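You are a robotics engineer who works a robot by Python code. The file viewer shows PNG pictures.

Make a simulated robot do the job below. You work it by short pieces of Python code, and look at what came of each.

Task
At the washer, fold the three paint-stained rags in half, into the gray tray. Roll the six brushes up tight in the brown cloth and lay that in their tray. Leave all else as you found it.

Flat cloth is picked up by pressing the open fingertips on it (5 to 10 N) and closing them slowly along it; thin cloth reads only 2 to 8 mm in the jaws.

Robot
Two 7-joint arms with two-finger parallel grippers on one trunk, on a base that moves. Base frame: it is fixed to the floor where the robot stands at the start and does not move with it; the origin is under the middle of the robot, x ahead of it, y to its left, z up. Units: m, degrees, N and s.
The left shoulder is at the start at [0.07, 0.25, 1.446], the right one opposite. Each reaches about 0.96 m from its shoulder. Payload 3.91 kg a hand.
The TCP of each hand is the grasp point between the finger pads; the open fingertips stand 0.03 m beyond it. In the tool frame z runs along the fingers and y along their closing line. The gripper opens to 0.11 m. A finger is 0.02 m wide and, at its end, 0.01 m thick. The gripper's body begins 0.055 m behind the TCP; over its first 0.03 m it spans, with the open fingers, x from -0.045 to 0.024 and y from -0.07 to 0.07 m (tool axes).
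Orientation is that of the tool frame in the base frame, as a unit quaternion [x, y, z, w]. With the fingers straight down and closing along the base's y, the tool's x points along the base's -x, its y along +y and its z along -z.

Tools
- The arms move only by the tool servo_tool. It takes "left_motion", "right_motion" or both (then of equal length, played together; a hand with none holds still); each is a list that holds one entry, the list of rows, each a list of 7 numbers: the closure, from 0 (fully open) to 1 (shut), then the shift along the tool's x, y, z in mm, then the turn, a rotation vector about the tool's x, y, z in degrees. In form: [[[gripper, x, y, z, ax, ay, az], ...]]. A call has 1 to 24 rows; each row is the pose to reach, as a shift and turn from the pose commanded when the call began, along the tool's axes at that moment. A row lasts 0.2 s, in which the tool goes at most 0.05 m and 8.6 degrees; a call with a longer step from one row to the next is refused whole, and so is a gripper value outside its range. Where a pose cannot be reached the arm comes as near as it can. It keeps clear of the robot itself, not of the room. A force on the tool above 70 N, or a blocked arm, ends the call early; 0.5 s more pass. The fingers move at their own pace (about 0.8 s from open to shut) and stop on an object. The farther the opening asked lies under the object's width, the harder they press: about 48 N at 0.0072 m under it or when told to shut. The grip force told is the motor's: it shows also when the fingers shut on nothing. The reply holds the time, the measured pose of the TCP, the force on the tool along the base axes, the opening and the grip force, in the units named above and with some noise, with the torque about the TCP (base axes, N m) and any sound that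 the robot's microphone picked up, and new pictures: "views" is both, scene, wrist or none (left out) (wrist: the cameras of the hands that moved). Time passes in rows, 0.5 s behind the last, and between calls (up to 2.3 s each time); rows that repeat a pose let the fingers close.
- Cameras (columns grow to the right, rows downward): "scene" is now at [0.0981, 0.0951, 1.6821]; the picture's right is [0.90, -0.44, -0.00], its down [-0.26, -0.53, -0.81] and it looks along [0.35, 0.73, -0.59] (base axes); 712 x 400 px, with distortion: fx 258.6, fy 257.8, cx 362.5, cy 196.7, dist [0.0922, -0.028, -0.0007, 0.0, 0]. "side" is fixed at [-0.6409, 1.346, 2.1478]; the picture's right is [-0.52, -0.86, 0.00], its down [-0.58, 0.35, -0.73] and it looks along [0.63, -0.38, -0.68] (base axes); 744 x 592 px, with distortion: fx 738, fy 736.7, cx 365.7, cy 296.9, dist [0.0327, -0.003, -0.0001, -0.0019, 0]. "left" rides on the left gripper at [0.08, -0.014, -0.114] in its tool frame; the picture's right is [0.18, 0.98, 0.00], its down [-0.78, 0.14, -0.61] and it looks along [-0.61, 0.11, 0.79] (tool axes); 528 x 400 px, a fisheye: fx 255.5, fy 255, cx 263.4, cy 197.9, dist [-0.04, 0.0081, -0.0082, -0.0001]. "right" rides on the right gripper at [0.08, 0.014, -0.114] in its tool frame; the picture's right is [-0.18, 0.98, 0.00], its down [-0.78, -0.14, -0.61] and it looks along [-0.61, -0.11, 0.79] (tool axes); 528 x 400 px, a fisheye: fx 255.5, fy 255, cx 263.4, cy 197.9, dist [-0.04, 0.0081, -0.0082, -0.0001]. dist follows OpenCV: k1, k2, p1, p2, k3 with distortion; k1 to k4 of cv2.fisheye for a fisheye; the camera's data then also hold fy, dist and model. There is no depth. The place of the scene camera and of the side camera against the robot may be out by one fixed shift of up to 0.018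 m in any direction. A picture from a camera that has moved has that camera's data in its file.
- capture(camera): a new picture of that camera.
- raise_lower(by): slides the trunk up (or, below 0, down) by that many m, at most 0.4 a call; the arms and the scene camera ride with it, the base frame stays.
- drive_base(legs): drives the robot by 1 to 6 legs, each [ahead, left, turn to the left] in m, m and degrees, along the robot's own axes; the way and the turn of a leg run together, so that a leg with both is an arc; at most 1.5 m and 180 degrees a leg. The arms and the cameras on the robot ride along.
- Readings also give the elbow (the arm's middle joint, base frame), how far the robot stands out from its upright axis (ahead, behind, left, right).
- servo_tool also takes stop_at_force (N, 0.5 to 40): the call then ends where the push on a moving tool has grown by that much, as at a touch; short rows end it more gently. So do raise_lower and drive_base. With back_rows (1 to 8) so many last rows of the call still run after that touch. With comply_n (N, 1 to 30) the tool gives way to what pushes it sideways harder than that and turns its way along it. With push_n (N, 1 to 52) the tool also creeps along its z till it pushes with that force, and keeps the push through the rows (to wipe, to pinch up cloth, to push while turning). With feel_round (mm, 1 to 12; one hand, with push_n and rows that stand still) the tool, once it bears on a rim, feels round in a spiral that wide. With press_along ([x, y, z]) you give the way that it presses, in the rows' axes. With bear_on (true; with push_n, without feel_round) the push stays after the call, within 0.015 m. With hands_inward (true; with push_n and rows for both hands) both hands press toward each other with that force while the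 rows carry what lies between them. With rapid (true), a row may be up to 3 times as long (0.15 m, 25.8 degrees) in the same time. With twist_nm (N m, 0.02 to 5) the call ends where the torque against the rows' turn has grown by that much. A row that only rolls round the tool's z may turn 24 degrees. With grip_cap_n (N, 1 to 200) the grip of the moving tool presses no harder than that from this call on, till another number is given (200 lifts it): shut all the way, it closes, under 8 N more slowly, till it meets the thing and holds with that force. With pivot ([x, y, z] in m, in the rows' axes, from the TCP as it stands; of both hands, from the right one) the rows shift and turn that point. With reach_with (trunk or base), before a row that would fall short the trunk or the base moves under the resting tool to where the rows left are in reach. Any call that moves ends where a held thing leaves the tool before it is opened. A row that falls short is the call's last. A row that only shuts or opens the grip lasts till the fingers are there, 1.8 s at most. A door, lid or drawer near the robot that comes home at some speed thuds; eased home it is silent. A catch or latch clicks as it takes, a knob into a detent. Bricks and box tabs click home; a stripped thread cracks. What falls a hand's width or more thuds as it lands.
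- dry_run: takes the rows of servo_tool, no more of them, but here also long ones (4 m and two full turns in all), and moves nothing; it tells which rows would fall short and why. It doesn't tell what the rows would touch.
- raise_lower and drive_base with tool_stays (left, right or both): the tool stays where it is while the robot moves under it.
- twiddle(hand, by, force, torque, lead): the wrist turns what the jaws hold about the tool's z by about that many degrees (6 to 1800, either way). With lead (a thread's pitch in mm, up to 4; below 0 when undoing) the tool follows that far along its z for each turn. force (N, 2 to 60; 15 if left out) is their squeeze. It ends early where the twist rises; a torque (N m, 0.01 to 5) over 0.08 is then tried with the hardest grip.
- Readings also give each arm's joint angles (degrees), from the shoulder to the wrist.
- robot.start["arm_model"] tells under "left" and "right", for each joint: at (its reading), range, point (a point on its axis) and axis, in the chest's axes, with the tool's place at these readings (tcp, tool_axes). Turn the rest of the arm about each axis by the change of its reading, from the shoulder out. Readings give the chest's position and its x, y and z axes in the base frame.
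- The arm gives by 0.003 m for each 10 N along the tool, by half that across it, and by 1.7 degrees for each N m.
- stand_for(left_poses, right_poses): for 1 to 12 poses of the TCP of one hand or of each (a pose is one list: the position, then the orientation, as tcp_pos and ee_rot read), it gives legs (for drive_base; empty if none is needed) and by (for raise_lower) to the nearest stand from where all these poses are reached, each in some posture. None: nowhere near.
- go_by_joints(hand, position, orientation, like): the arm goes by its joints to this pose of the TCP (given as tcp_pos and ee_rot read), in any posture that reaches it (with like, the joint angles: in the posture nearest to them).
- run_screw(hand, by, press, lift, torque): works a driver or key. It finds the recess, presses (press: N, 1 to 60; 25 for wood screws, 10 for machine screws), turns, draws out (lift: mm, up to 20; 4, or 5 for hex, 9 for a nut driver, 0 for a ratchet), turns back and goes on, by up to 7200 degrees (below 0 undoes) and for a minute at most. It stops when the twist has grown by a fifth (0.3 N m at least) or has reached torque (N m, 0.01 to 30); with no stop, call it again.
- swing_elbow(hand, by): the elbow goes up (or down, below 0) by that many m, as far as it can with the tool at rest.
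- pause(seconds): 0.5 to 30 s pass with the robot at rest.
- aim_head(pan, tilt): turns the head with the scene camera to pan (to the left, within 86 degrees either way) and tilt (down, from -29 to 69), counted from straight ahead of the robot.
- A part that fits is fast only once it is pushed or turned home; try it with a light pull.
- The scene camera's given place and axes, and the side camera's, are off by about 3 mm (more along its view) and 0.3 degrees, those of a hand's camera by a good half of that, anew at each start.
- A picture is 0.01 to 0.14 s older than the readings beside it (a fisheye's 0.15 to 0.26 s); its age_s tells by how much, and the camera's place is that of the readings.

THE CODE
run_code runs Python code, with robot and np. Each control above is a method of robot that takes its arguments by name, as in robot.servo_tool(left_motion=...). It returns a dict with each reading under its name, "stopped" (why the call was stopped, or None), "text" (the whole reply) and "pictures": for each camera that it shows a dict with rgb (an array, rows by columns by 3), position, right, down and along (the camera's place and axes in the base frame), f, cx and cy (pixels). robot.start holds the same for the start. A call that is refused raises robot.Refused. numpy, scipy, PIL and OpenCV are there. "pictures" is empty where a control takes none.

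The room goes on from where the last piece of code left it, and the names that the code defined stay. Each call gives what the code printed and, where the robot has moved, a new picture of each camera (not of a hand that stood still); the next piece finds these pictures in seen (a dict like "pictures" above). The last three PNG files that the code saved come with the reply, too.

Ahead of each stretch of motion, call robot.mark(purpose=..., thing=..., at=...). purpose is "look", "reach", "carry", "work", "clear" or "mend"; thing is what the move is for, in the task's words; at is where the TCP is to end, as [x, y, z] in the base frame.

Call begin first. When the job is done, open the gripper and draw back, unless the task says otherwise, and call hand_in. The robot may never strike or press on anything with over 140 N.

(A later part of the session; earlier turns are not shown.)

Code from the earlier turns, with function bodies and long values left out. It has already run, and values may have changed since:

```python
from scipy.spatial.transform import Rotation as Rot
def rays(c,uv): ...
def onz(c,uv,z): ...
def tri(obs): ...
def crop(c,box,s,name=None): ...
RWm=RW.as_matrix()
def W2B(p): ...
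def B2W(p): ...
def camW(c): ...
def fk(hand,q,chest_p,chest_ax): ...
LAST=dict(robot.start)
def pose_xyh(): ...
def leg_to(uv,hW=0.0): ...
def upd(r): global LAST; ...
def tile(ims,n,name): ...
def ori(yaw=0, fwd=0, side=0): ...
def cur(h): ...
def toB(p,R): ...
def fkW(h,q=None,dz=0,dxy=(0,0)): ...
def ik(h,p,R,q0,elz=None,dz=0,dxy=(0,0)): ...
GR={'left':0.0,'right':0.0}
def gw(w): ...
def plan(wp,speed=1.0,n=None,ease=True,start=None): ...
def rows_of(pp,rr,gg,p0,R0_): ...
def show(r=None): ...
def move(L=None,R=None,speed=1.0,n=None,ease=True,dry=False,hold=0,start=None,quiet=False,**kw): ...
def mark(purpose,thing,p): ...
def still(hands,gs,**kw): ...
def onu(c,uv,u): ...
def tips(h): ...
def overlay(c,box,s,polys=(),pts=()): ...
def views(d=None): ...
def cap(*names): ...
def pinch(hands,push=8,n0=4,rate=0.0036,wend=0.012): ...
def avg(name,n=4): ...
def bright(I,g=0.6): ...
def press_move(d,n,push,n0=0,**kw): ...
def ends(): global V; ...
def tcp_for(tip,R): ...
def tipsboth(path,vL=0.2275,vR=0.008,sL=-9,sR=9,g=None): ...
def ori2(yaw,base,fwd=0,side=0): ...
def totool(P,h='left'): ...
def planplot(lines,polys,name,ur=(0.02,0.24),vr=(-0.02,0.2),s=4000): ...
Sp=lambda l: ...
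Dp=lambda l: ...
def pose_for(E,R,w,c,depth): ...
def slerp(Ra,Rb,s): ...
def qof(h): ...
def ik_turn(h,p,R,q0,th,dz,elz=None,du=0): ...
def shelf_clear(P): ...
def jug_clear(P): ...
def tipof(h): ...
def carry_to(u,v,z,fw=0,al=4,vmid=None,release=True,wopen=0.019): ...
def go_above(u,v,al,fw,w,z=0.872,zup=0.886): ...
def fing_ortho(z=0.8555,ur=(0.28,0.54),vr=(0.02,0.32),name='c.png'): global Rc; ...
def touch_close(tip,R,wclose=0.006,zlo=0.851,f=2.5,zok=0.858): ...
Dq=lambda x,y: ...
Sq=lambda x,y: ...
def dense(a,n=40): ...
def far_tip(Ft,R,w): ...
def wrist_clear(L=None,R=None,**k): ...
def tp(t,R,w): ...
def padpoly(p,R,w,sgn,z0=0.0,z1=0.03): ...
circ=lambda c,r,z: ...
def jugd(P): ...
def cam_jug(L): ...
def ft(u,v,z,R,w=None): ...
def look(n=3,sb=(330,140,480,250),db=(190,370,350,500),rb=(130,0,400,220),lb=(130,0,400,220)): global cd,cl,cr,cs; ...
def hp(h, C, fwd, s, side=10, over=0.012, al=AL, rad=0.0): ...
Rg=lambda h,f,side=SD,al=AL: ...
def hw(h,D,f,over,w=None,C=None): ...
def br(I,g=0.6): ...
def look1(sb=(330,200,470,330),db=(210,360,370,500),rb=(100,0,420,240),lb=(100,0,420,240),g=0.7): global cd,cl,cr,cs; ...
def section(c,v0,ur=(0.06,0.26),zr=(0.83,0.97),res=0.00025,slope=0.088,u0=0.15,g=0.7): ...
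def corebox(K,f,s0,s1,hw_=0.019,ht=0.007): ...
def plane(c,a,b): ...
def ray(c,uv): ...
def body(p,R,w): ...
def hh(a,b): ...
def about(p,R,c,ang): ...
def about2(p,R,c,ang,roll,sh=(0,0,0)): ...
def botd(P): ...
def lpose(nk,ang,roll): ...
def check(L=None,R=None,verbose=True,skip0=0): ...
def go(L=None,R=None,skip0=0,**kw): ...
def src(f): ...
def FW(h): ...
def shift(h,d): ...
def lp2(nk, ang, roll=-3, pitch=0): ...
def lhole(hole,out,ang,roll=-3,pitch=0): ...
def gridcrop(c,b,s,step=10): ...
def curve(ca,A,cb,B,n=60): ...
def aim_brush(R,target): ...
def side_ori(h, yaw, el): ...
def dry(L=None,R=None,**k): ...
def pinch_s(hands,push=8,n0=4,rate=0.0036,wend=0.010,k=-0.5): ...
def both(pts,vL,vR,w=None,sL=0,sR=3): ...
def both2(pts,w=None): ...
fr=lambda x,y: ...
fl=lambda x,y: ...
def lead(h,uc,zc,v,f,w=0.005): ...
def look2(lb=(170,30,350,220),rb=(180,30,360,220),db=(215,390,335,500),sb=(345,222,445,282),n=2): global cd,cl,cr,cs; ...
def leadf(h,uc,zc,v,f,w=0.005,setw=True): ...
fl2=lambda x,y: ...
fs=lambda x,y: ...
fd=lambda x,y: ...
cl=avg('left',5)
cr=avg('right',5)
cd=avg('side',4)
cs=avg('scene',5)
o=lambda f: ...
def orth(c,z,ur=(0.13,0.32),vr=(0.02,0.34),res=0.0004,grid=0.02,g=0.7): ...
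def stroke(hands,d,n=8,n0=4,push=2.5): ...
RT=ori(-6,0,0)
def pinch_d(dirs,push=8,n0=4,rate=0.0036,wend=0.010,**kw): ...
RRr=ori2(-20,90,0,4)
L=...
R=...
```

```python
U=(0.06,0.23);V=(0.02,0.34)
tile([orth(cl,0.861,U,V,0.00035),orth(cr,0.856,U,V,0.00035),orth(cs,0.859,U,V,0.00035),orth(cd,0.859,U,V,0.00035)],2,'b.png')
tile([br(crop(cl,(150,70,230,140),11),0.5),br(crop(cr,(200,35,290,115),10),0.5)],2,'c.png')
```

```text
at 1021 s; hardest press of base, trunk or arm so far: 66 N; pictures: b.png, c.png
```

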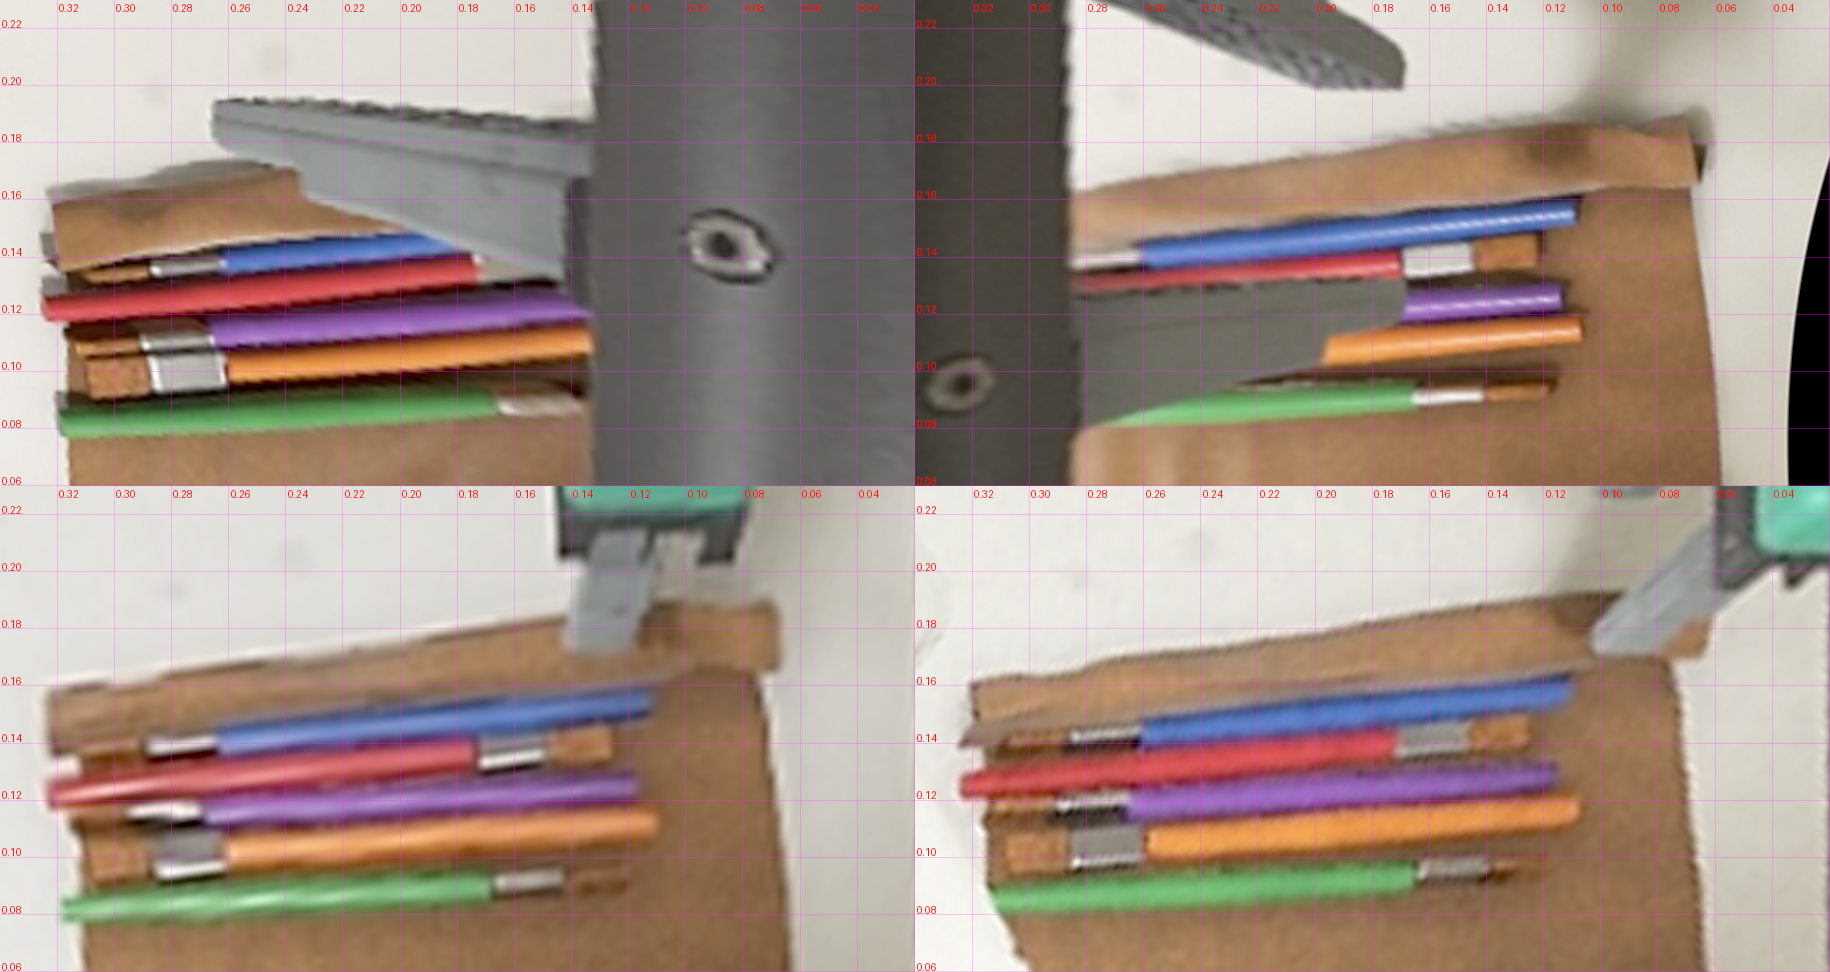

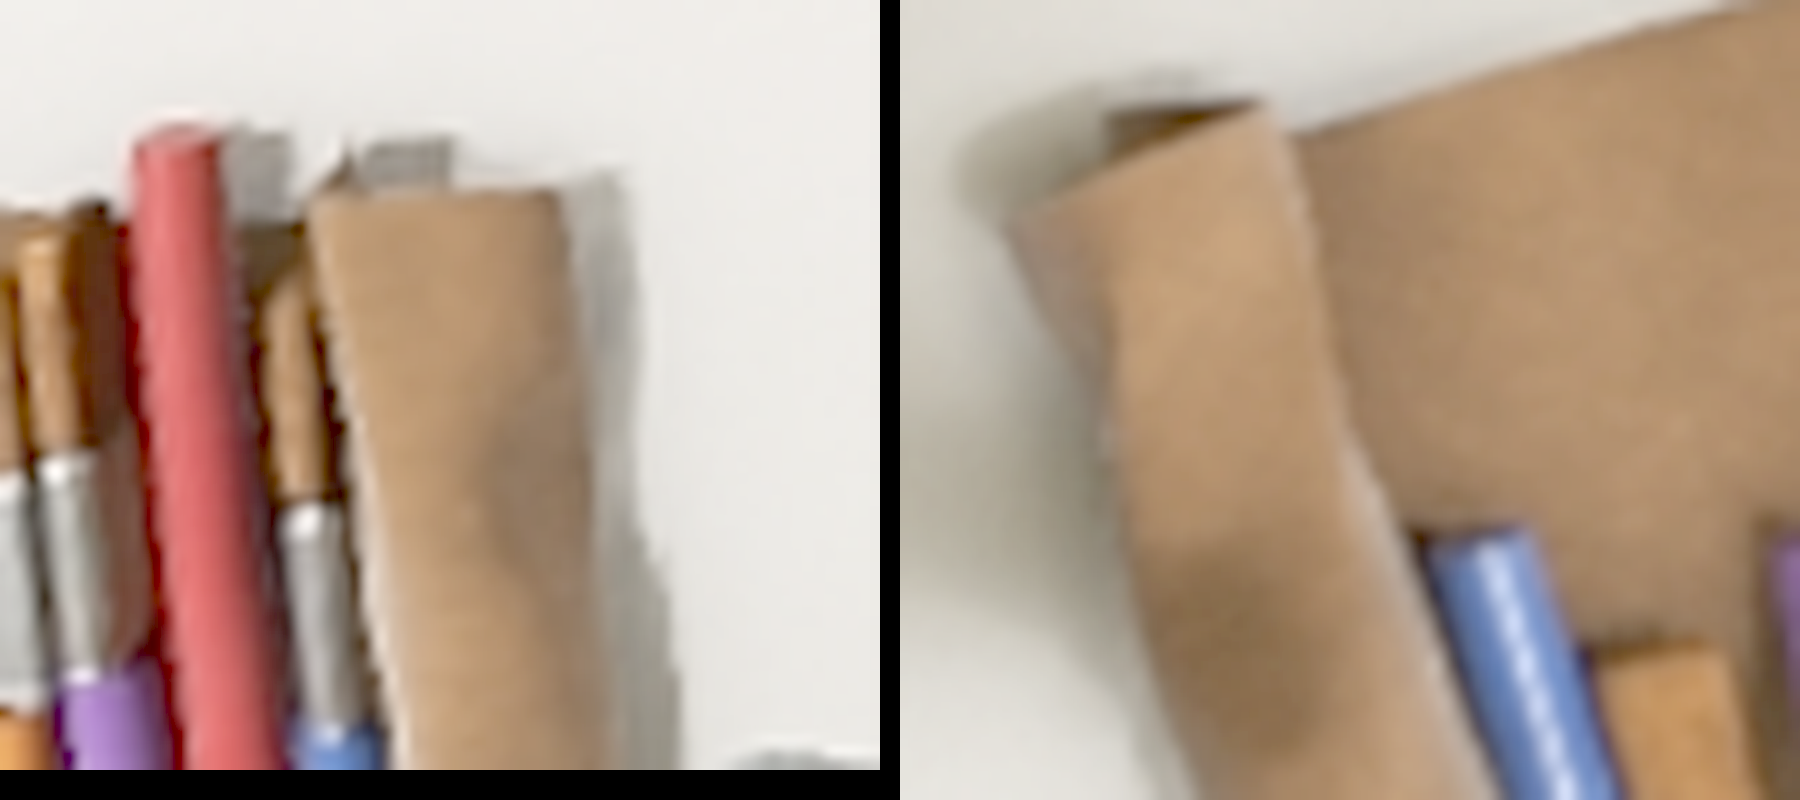

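```python
tile([gridcrop(cs,(320,285,450,360),7),gridcrop(cd,(280,440,400,560),7)],2,'b.png')
def onu(c,uv,u):
    d=rays(c,uv); t=(u-c['position'][0])/d[:,0]; return np.array(c['position'])+d*t[:,None]
print(cs['position'],cd['position'])
```

```text
[-0.2035  0.1957  1.5109] [-0.5046  0.8115  2.1478]
at 1021 s; hardest press of base, trunk or arm so far: 66 N; pictures: b.png
```

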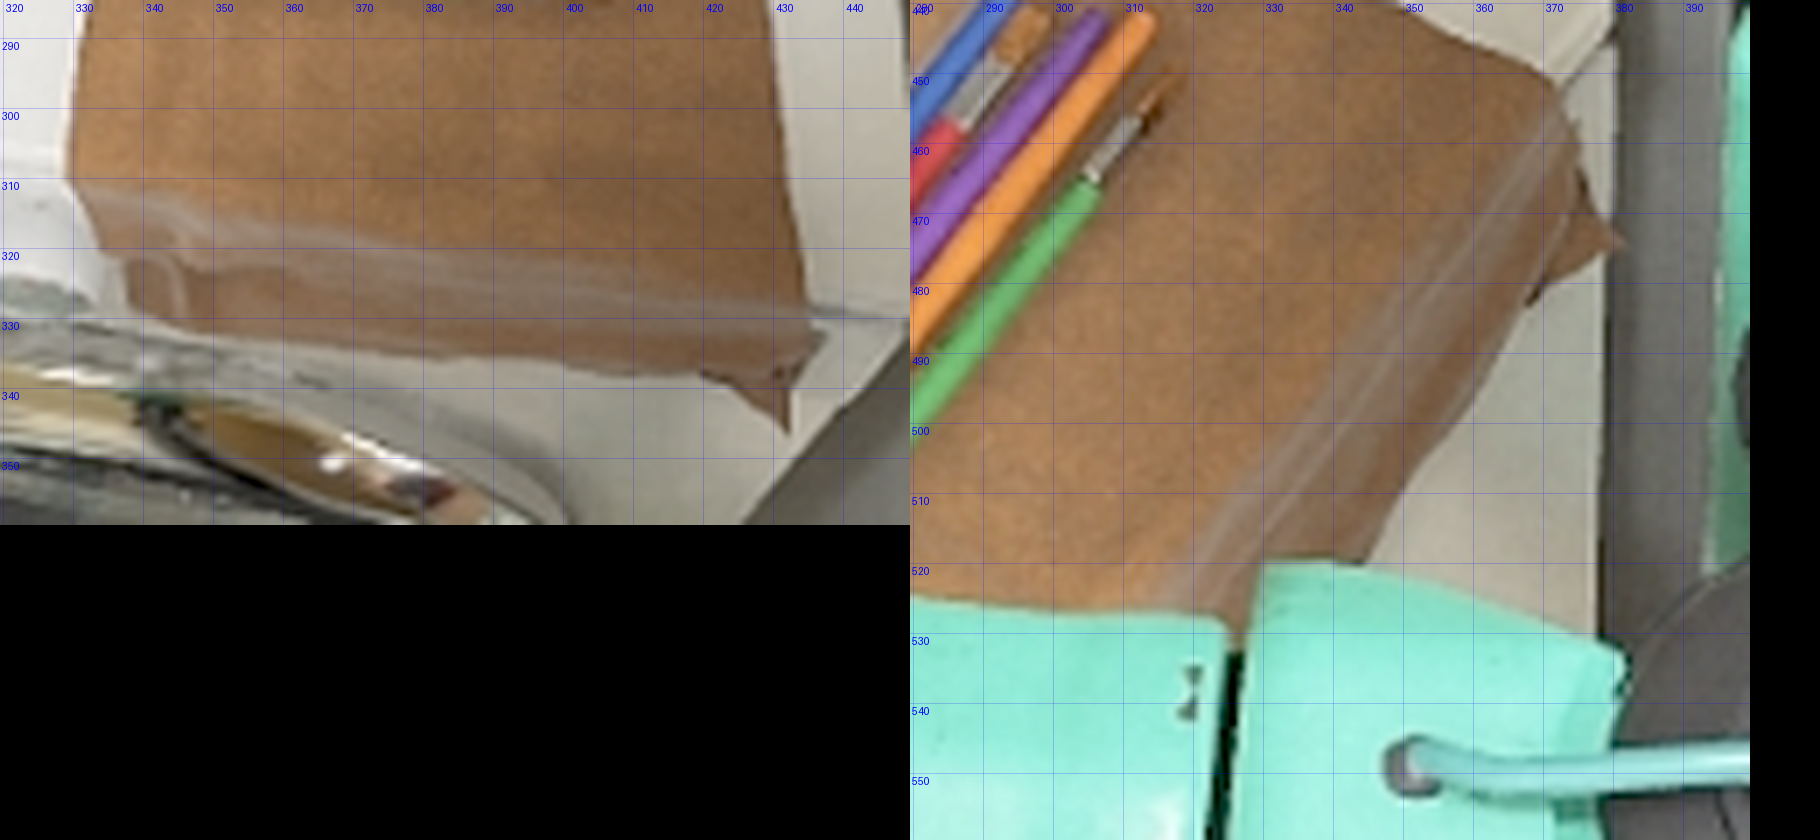

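```python
print(onu(cs,(380,335),0.0),onu(cs,(345,332),-0.015),onu(cs,(432,346),0.0))
mark('mend','brown cloth',(0.245,0.21,0.891))
Rq=ori2(5.5,90,3,0)
r=go(R=[ft(0.155,0.195,0.905,ori2(4,90,2,1),0.02),ft(0.1545,0.21,0.877,Rq,0.0125),ft(0.1545,0.21,0.866,Rq,0.0125)],quiet=True)
T0=np.array(LAST['right_wrist_torque'])@RWm; F0=FW('right')
r=upd(robot.servo_tool(right_motion=[[[GR['right'],0,0,0,0,0,0]]*6],push_n=4))
print(tipof('right'),FW('right')-F0,np.array(LAST['right_wrist_torque'])@RWm-T0)
look2(lb=(100,40,300,240),rb=(170,40,360,240),db=(215,385,345,525),sb=(325,225,445,335))
```

```text
[[0.     0.1761 0.7202]] [[-0.015   0.2686  0.7558]] [[0.     0.0337 0.7   ]]
{'right': {'shelf': 0.171, 'jug': 0.117, 'bottle': 0.231, 'armjug': 0.191}} hands 0.046 OK
[0.1545 0.2102 0.8602] [-0.0624 -0.6294  4.    ] [0.   0.   0.01]
at 1024 s; hardest press of base, trunk or arm so far: 66 N; pictures: scene, right, side, a.png
```

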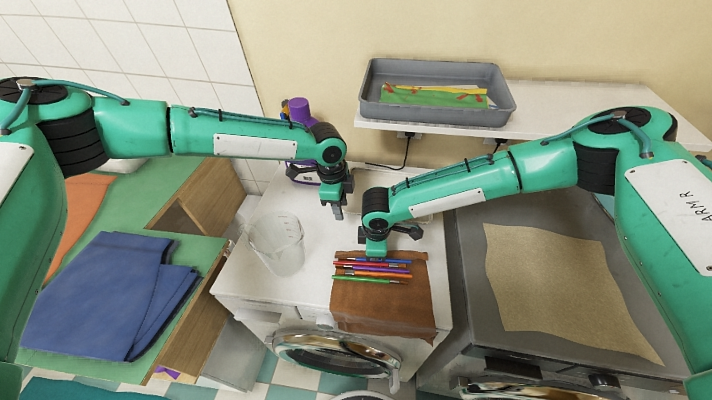

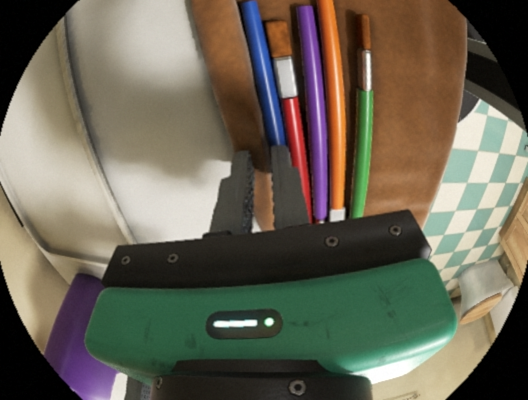

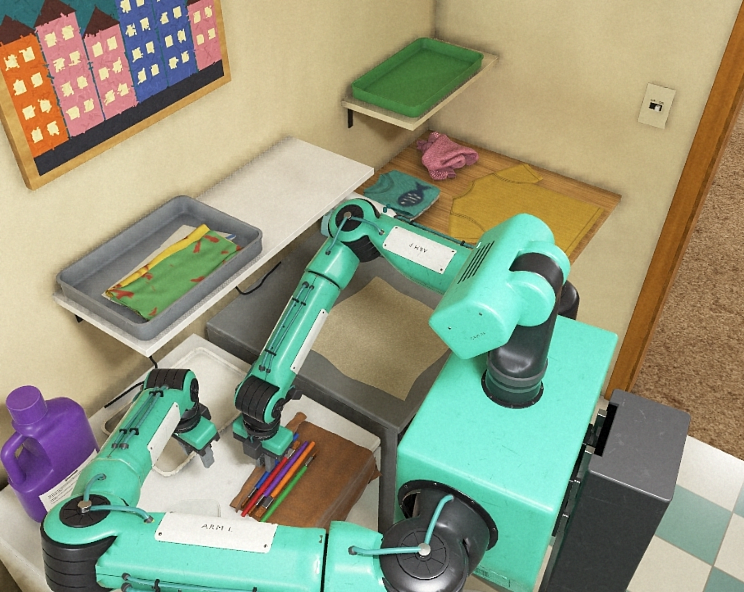

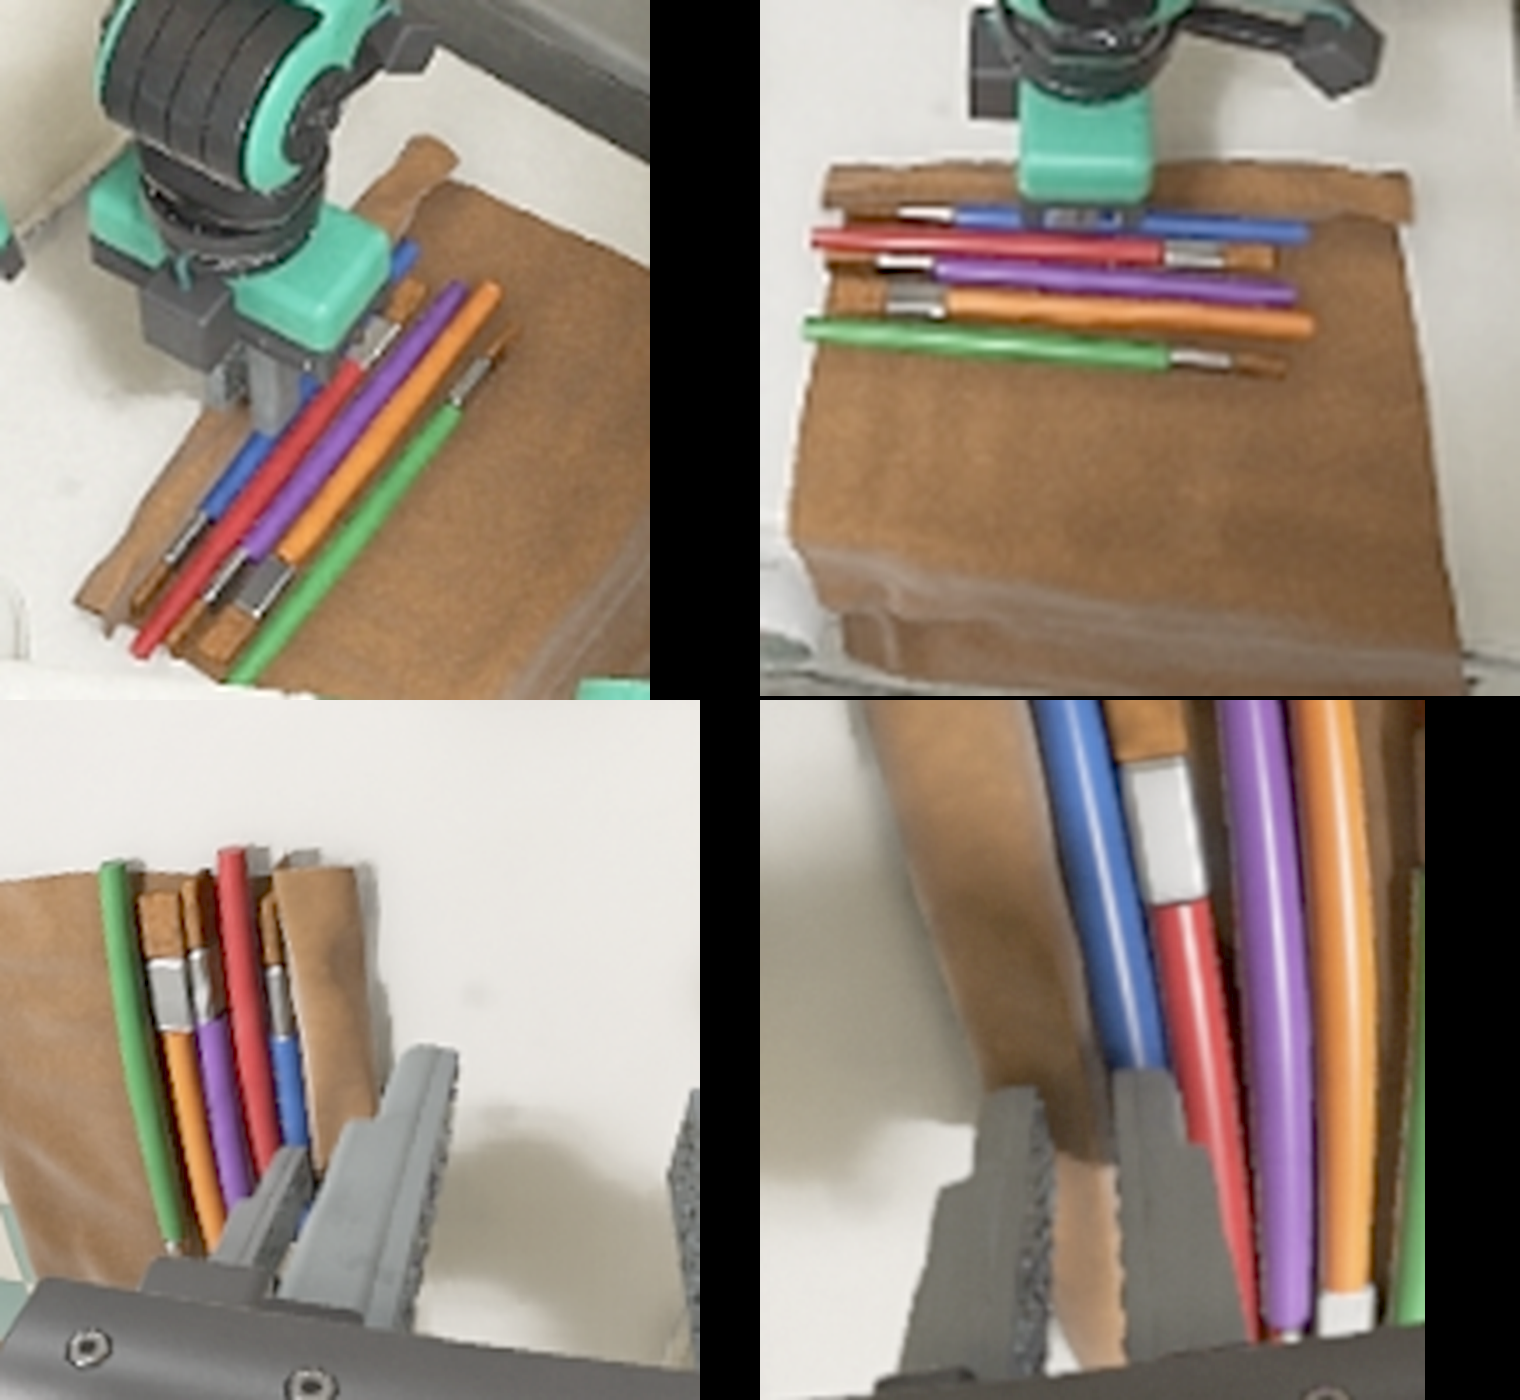

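```python
print(check(R=[ft(0.24,0.205,0.8602,ori2(0,90,3,0),0.04)]))
p,Rc=cur('right'); rows=[]
N1,N2=12,8
for i in range(1,N1+N2+1):
    s=min(i/N1,1); s=s*s*(3-2*s)*0.5+s*0.5
    dw=0.026*max(0,i-N1)/N2
    d=np.array([0.097*s-dw/2,-0.003*s,0])
    Rn=Rot.from_euler('z',-5.5*s,degrees=True)*Rc
    rows.append([gw(0.0125+dw),*(Rc.inv().apply(d)*1000).tolist(),*np.degrees((Rc.inv()*Rn).as_rotvec()).tolist()])
r=upd(robot.servo_tool(right_motion=[rows],push_n=4)); GR['right']=rows[-1][0]; show(r)
print(tipof('right'))
look2(lb=(150,40,350,240),rb=(170,0,400,240),db=(195,385,345,525),sb=(325,215,445,335))
```

```text
{'right': {'shelf': 0.12, 'jug': 0.119, 'bottle': 0.179, 'armjug': 0.188}} hands 0.031 OK
True
L [0.225  0.3168 0.9905] z [-0.   -0.09 -1.  ] y [ 1. -0.  0.] F [ 0.2  0.5 -0.3] w 0.0403 gf 0.0 q [  94   24 -111   93   95  -66  -32] el [0.02 0.62 1.31]
R [0.2462 0.2072 0.8907] z [ 0.05 -0.   -1.  ] y [-1.    0.   -0.05] F [ 0.2 -0.2 -0.2] w 0.029 gf 0.0 q [  85   16 -115   84   84  -63  -10] el [ 0.14 -0.11  1.25]
t 1028.0 chest z 1.2928 stopped stopped in row 18 (right hand): the force on the tool passed its limit at 72 N (the readings are from after the stop); the commanded pose is now the measured one ["right joints allow a turn about the tool's z of: [180.0, -160.0]", 'hardest press of base, trunk or arm so far: 66 N', 'stops so far: 3, the hardest at 72 N', 'stopped in row 18 (right hand): the force on the tool passed its limit at 72 N (the readings are from after the stop); the commanded pose is now the measured one']
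[0.2476 0.2072 0.8607]
at 1028 s; hardest force stop 72 N; hardest press of base, trunk or arm so far: 66 N; pictures: scene, right, side, a.png
```

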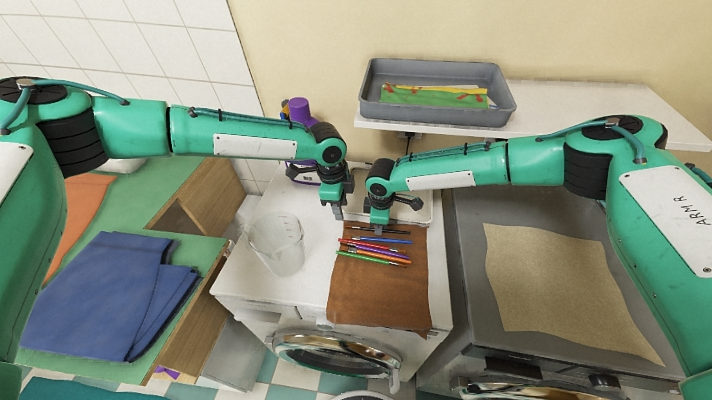

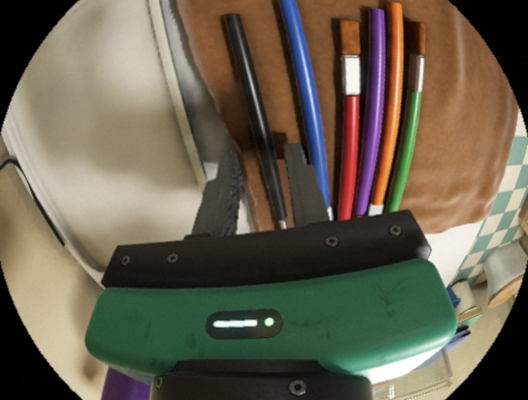

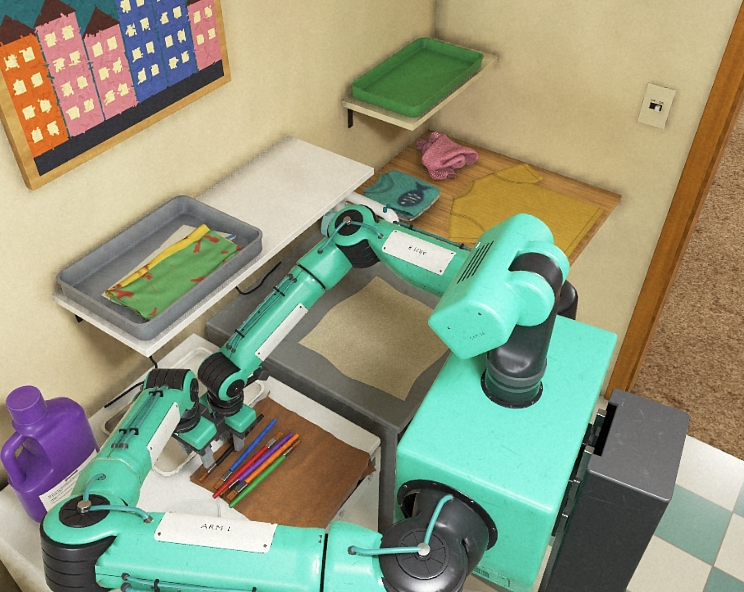

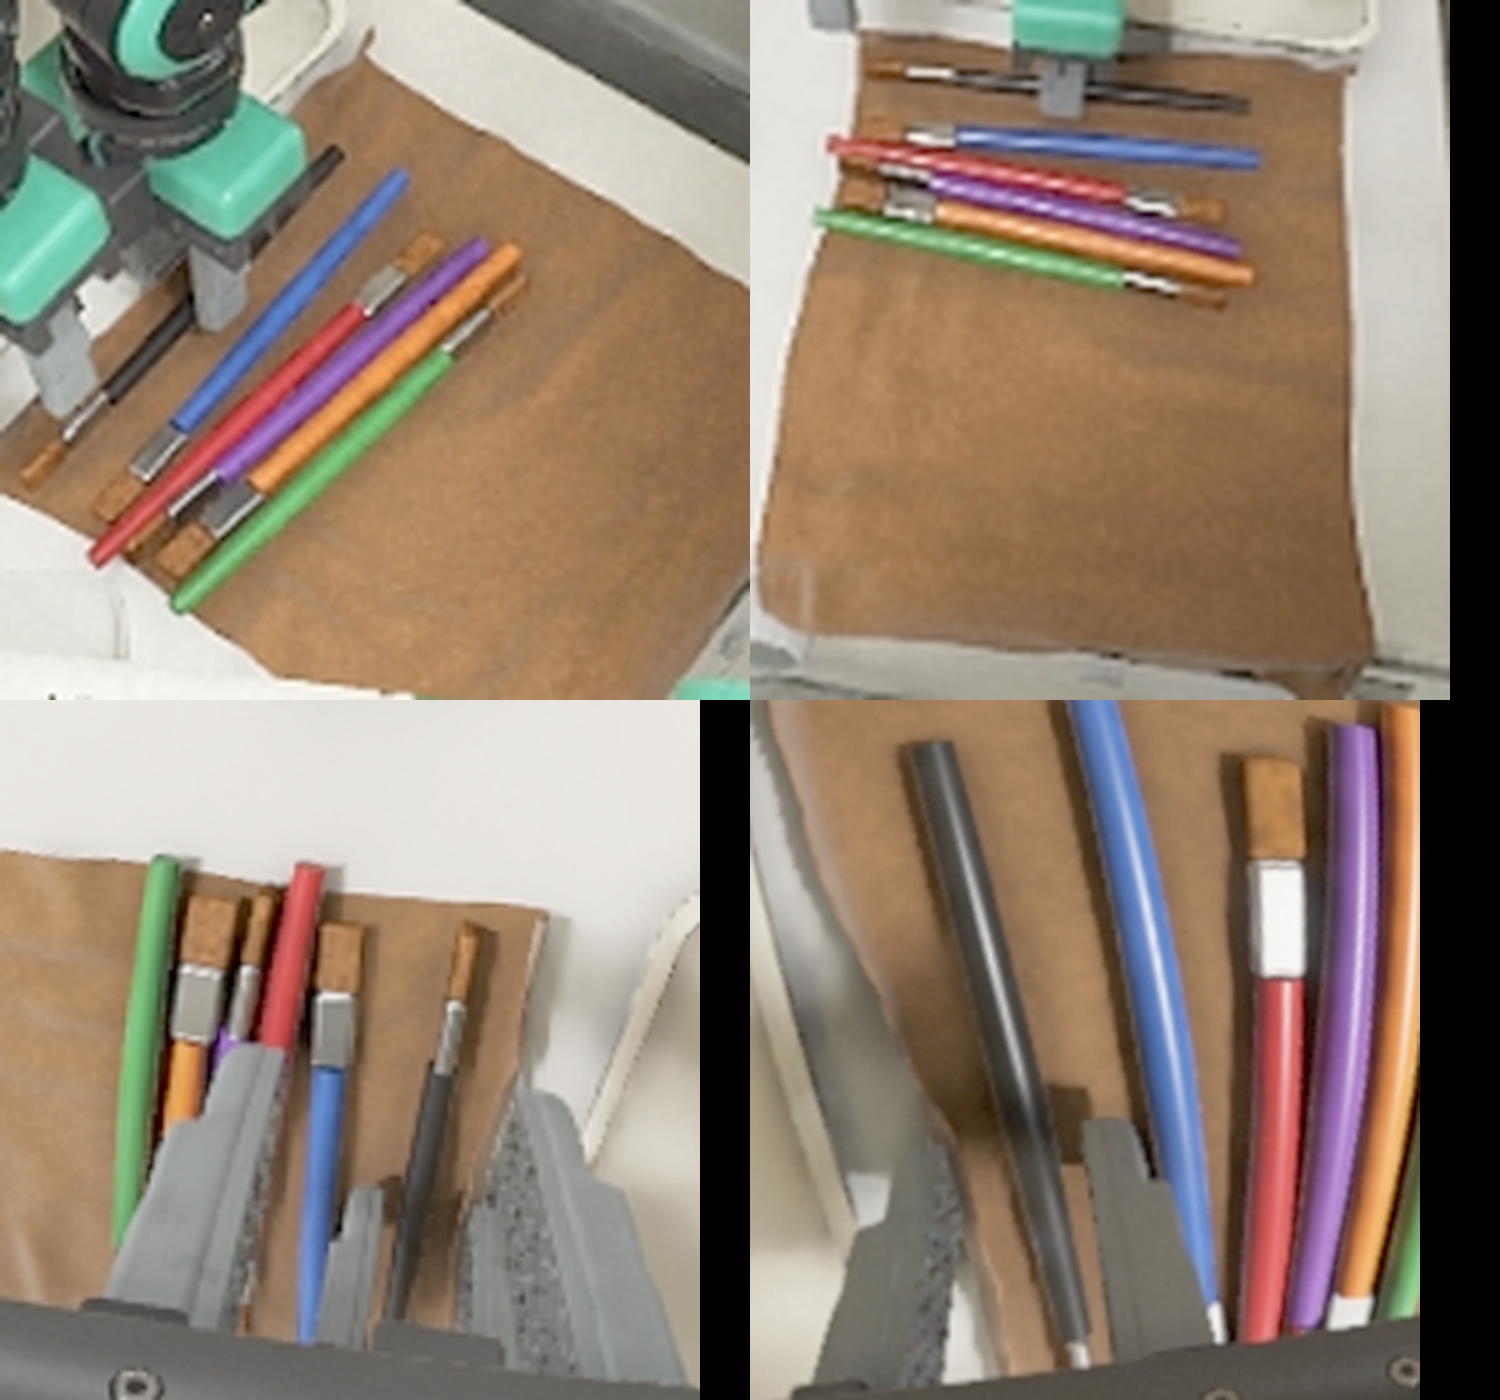

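```python
U=(0.13,0.30)
tile([orth(cl,0.861,U,V,0.00035),orth(cr,0.856,U,V,0.00035),orth(cs,0.859,U,V,0.00035),orth(cd,0.859,U,V,0.00035)],2,'b.png')
print(onu(cs,(380,326),0.0),onu(cs,(328,321),-0.015))
```

```text
[[0.     0.18   0.7961]] [[-0.015   0.3073  0.8264]]
at 1028 s; hardest press of base, trunk or arm so far: 66 N; pictures: b.png
```

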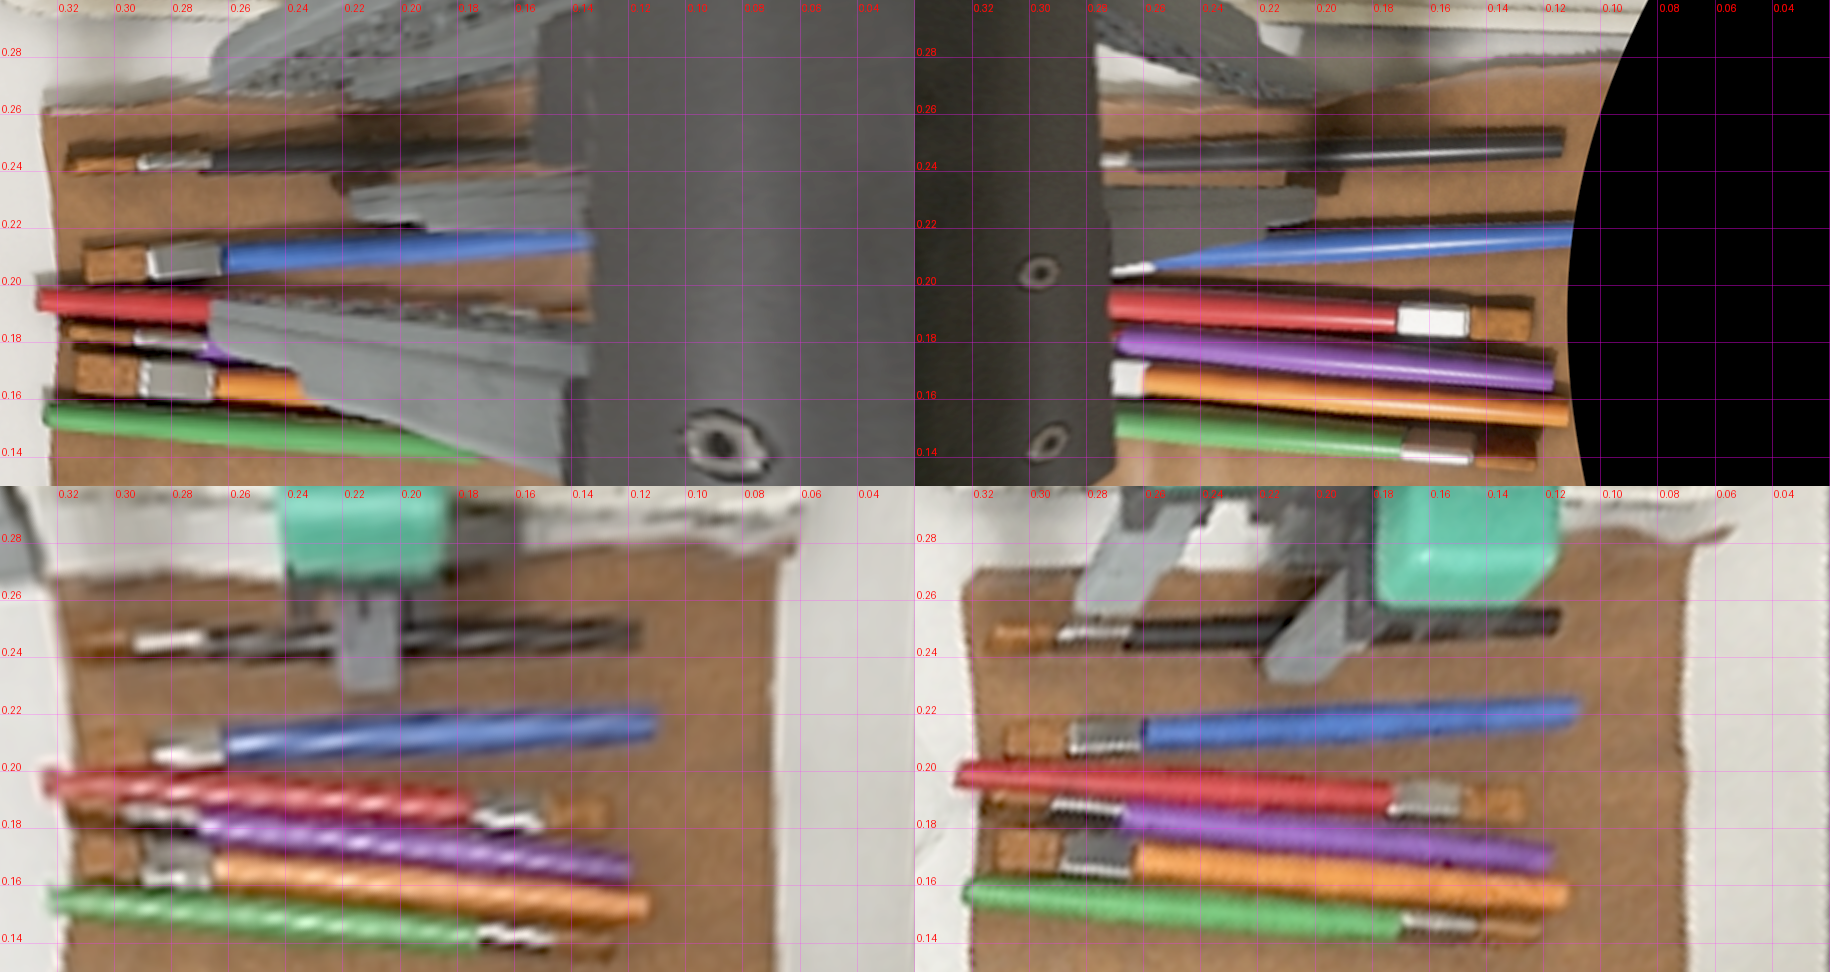

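```python
mark('reach','red brush',(0.195,0.329,0.886))
RLr=ori2(-2.5,-90,-8,2)
L=[ft(0.215,0.322,0.935,ori2(-1,-90,-5,0),0.025),ft(0.197,0.329,0.89,RLr,0.018),ft(0.1955,0.3295,0.868,RLr,0.018)]
R=[ft(0.2465,0.20,0.885,ori2(0,90,2,2),0.03),ft(0.20,0.17,0.90,ori2(-2,90,0,3),0.045),ft(0.175,0.17,0.895,ori2(-4,90,0,3),0.05)]
r=go(L=L,R=R)
look2(lb=(180,70,350,240),rb=(170,20,400,240),db=(195,385,345,525),sb=(325,215,445,295))
U=(0.13,0.27);V2=(0.22,0.36)
tile([orth(cl,0.860,U,V2,0.0002,0.01)],1,'b.png')
```

```text
{'left': {'shelf': 0.104, 'jug': 0.017, 'bottle': 0.11, 'armjug': 0.124}, 'right': {'shelf': 0.103, 'jug': 0.147, 'bottle': 0.177, 'armjug': 0.218}} hands 0.034 NOT OK
Traceback (most recent call last):
  File "code368", line 5, in <module>
    r=go(L=L,R=R)
  File "code192", line 22, in go
    if not check(L,R,skip0=skip0): raise RuntimeError('clearance')
                                   ^^^^^^^^^^^^^^^^^^^^^^^^^^^^^^^
RuntimeError: clearance
at 1028 s; hardest press of base, trunk or arm so far: 66 N; pictures: none, as the robot has not moved
```

```python
for f,s in [(-8,2),(-10,5),(-14,4),(-12,8)]:
    RLr=ori2(-2.5,-90,f,s)
    L=[ft(0.218,0.32,0.935,ori2(-1,-90,f*0.7,s*0.5),0.025),ft(0.20,0.327,0.89,RLr,0.018),ft(0.1965,0.3295,0.868,RLr,0.018)]
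    R=[ft(0.2465,0.19,0.885,ori2(0,90,2,2),0.03),ft(0.20,0.165,0.90,ori2(-2,90,0,3),0.045),ft(0.175,0.16,0.895,ori2(-4,90,0,3),0.05)]
    print(f,s,end=' '); check(L,R)
```

```text
-8 2 {'left': {'shelf': 0.097, 'jug': 0.017, 'bottle': 0.108, 'armjug': 0.125}, 'right': {'shelf': 0.102, 'jug': 0.152, 'bottle': 0.182, 'armjug': 0.227}} hands 0.038 NOT OK
-10 5 {'left': {'shelf': 0.089, 'jug': 0.023, 'bottle': 0.107, 'armjug': 0.14}, 'right': {'shelf': 0.103, 'jug': 0.148, 'bottle': 0.179, 'armjug': 0.222}} hands 0.036 OK
-14 4 {'left': {'shelf': 0.08, 'jug': 0.023, 'bottle': 0.101, 'armjug': 0.137}, 'right': {'shelf': 0.102, 'jug': 0.147, 'bottle': 0.178, 'armjug': 0.222}} hands 0.034 OK
-12 8 {'left': {'shelf': 0.084, 'jug': 0.028, 'bottle': 0.106, 'armjug': 0.145}, 'right': {'shelf': 0.102, 'jug': 0.147, 'bottle': 0.178, 'armjug': 0.217}} hands 0.033 OK
at 1028 s; hardest press of base, trunk or arm so far: 66 N; pictures: none, as the robot has not moved
```

```python
f,s=-10,5
RLr=ori2(-2.5,-90,f,s)
L=[ft(0.218,0.32,0.935,ori2(-1,-90,f*0.7,s*0.5),0.025),ft(0.20,0.327,0.89,RLr,0.018),ft(0.1965,0.3295,0.870,RLr,0.018)]
R=[ft(0.2465,0.19,0.885,ori2(0,90,2,2),0.03),ft(0.20,0.165,0.90,ori2(-2,90,0,3),0.045),ft(0.175,0.16,0.895,ori2(-4,90,0,3),0.05)]
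r=go(L=L,R=R)
look2(lb=(180,70,350,240),rb=(170,20,400,240),db=(195,385,345,525),sb=(325,215,445,295))
U=(0.13,0.27);V2=(0.22,0.36)
tile([orth(cl,0.860,U,V2,0.0002,0.01)],1,'b.png')
```

```text
{'left': {'shelf': 0.089, 'jug': 0.023, 'bottle': 0.107, 'armjug': 0.136}, 'right': {'shelf': 0.103, 'jug': 0.148, 'bottle': 0.179, 'armjug': 0.222}} hands 0.036 OK
L [0.2013 0.3266 0.8995] z [-0.17  0.09 -0.98] y [ 0.98 -0.04 -0.17] F [ 0.2  0.4 -0.2] w 0.0174 gf 0.0 q [  87   18 -117   84   96  -72  -36] el [0.04 0.58 1.26]
R [0.1741 0.1578 0.9254] z [ 0.01  0.06 -1.  ] y [-1.    0.07 -0.  ] F [ 0.3 -0.7  0.1] w 0.0499 gf 0.2 q [  89   27 -115  104   82  -62    1] el [ 0.13 -0.19  1.28]
t 1030.0 chest z 1.2924 stopped None ["left joints allow a turn about the tool's z of: [130.0, -210.0]", "right joints allow a turn about the tool's z of: [170.0, -170.0]", 'hardest press of base, trunk or arm so far: 66 N', 'stops so far: 3, the hardest at 72 N']
at 1030 s; hardest press of base, trunk or arm so far: 66 N; pictures: scene, right, left, side, a.png, b.png
```

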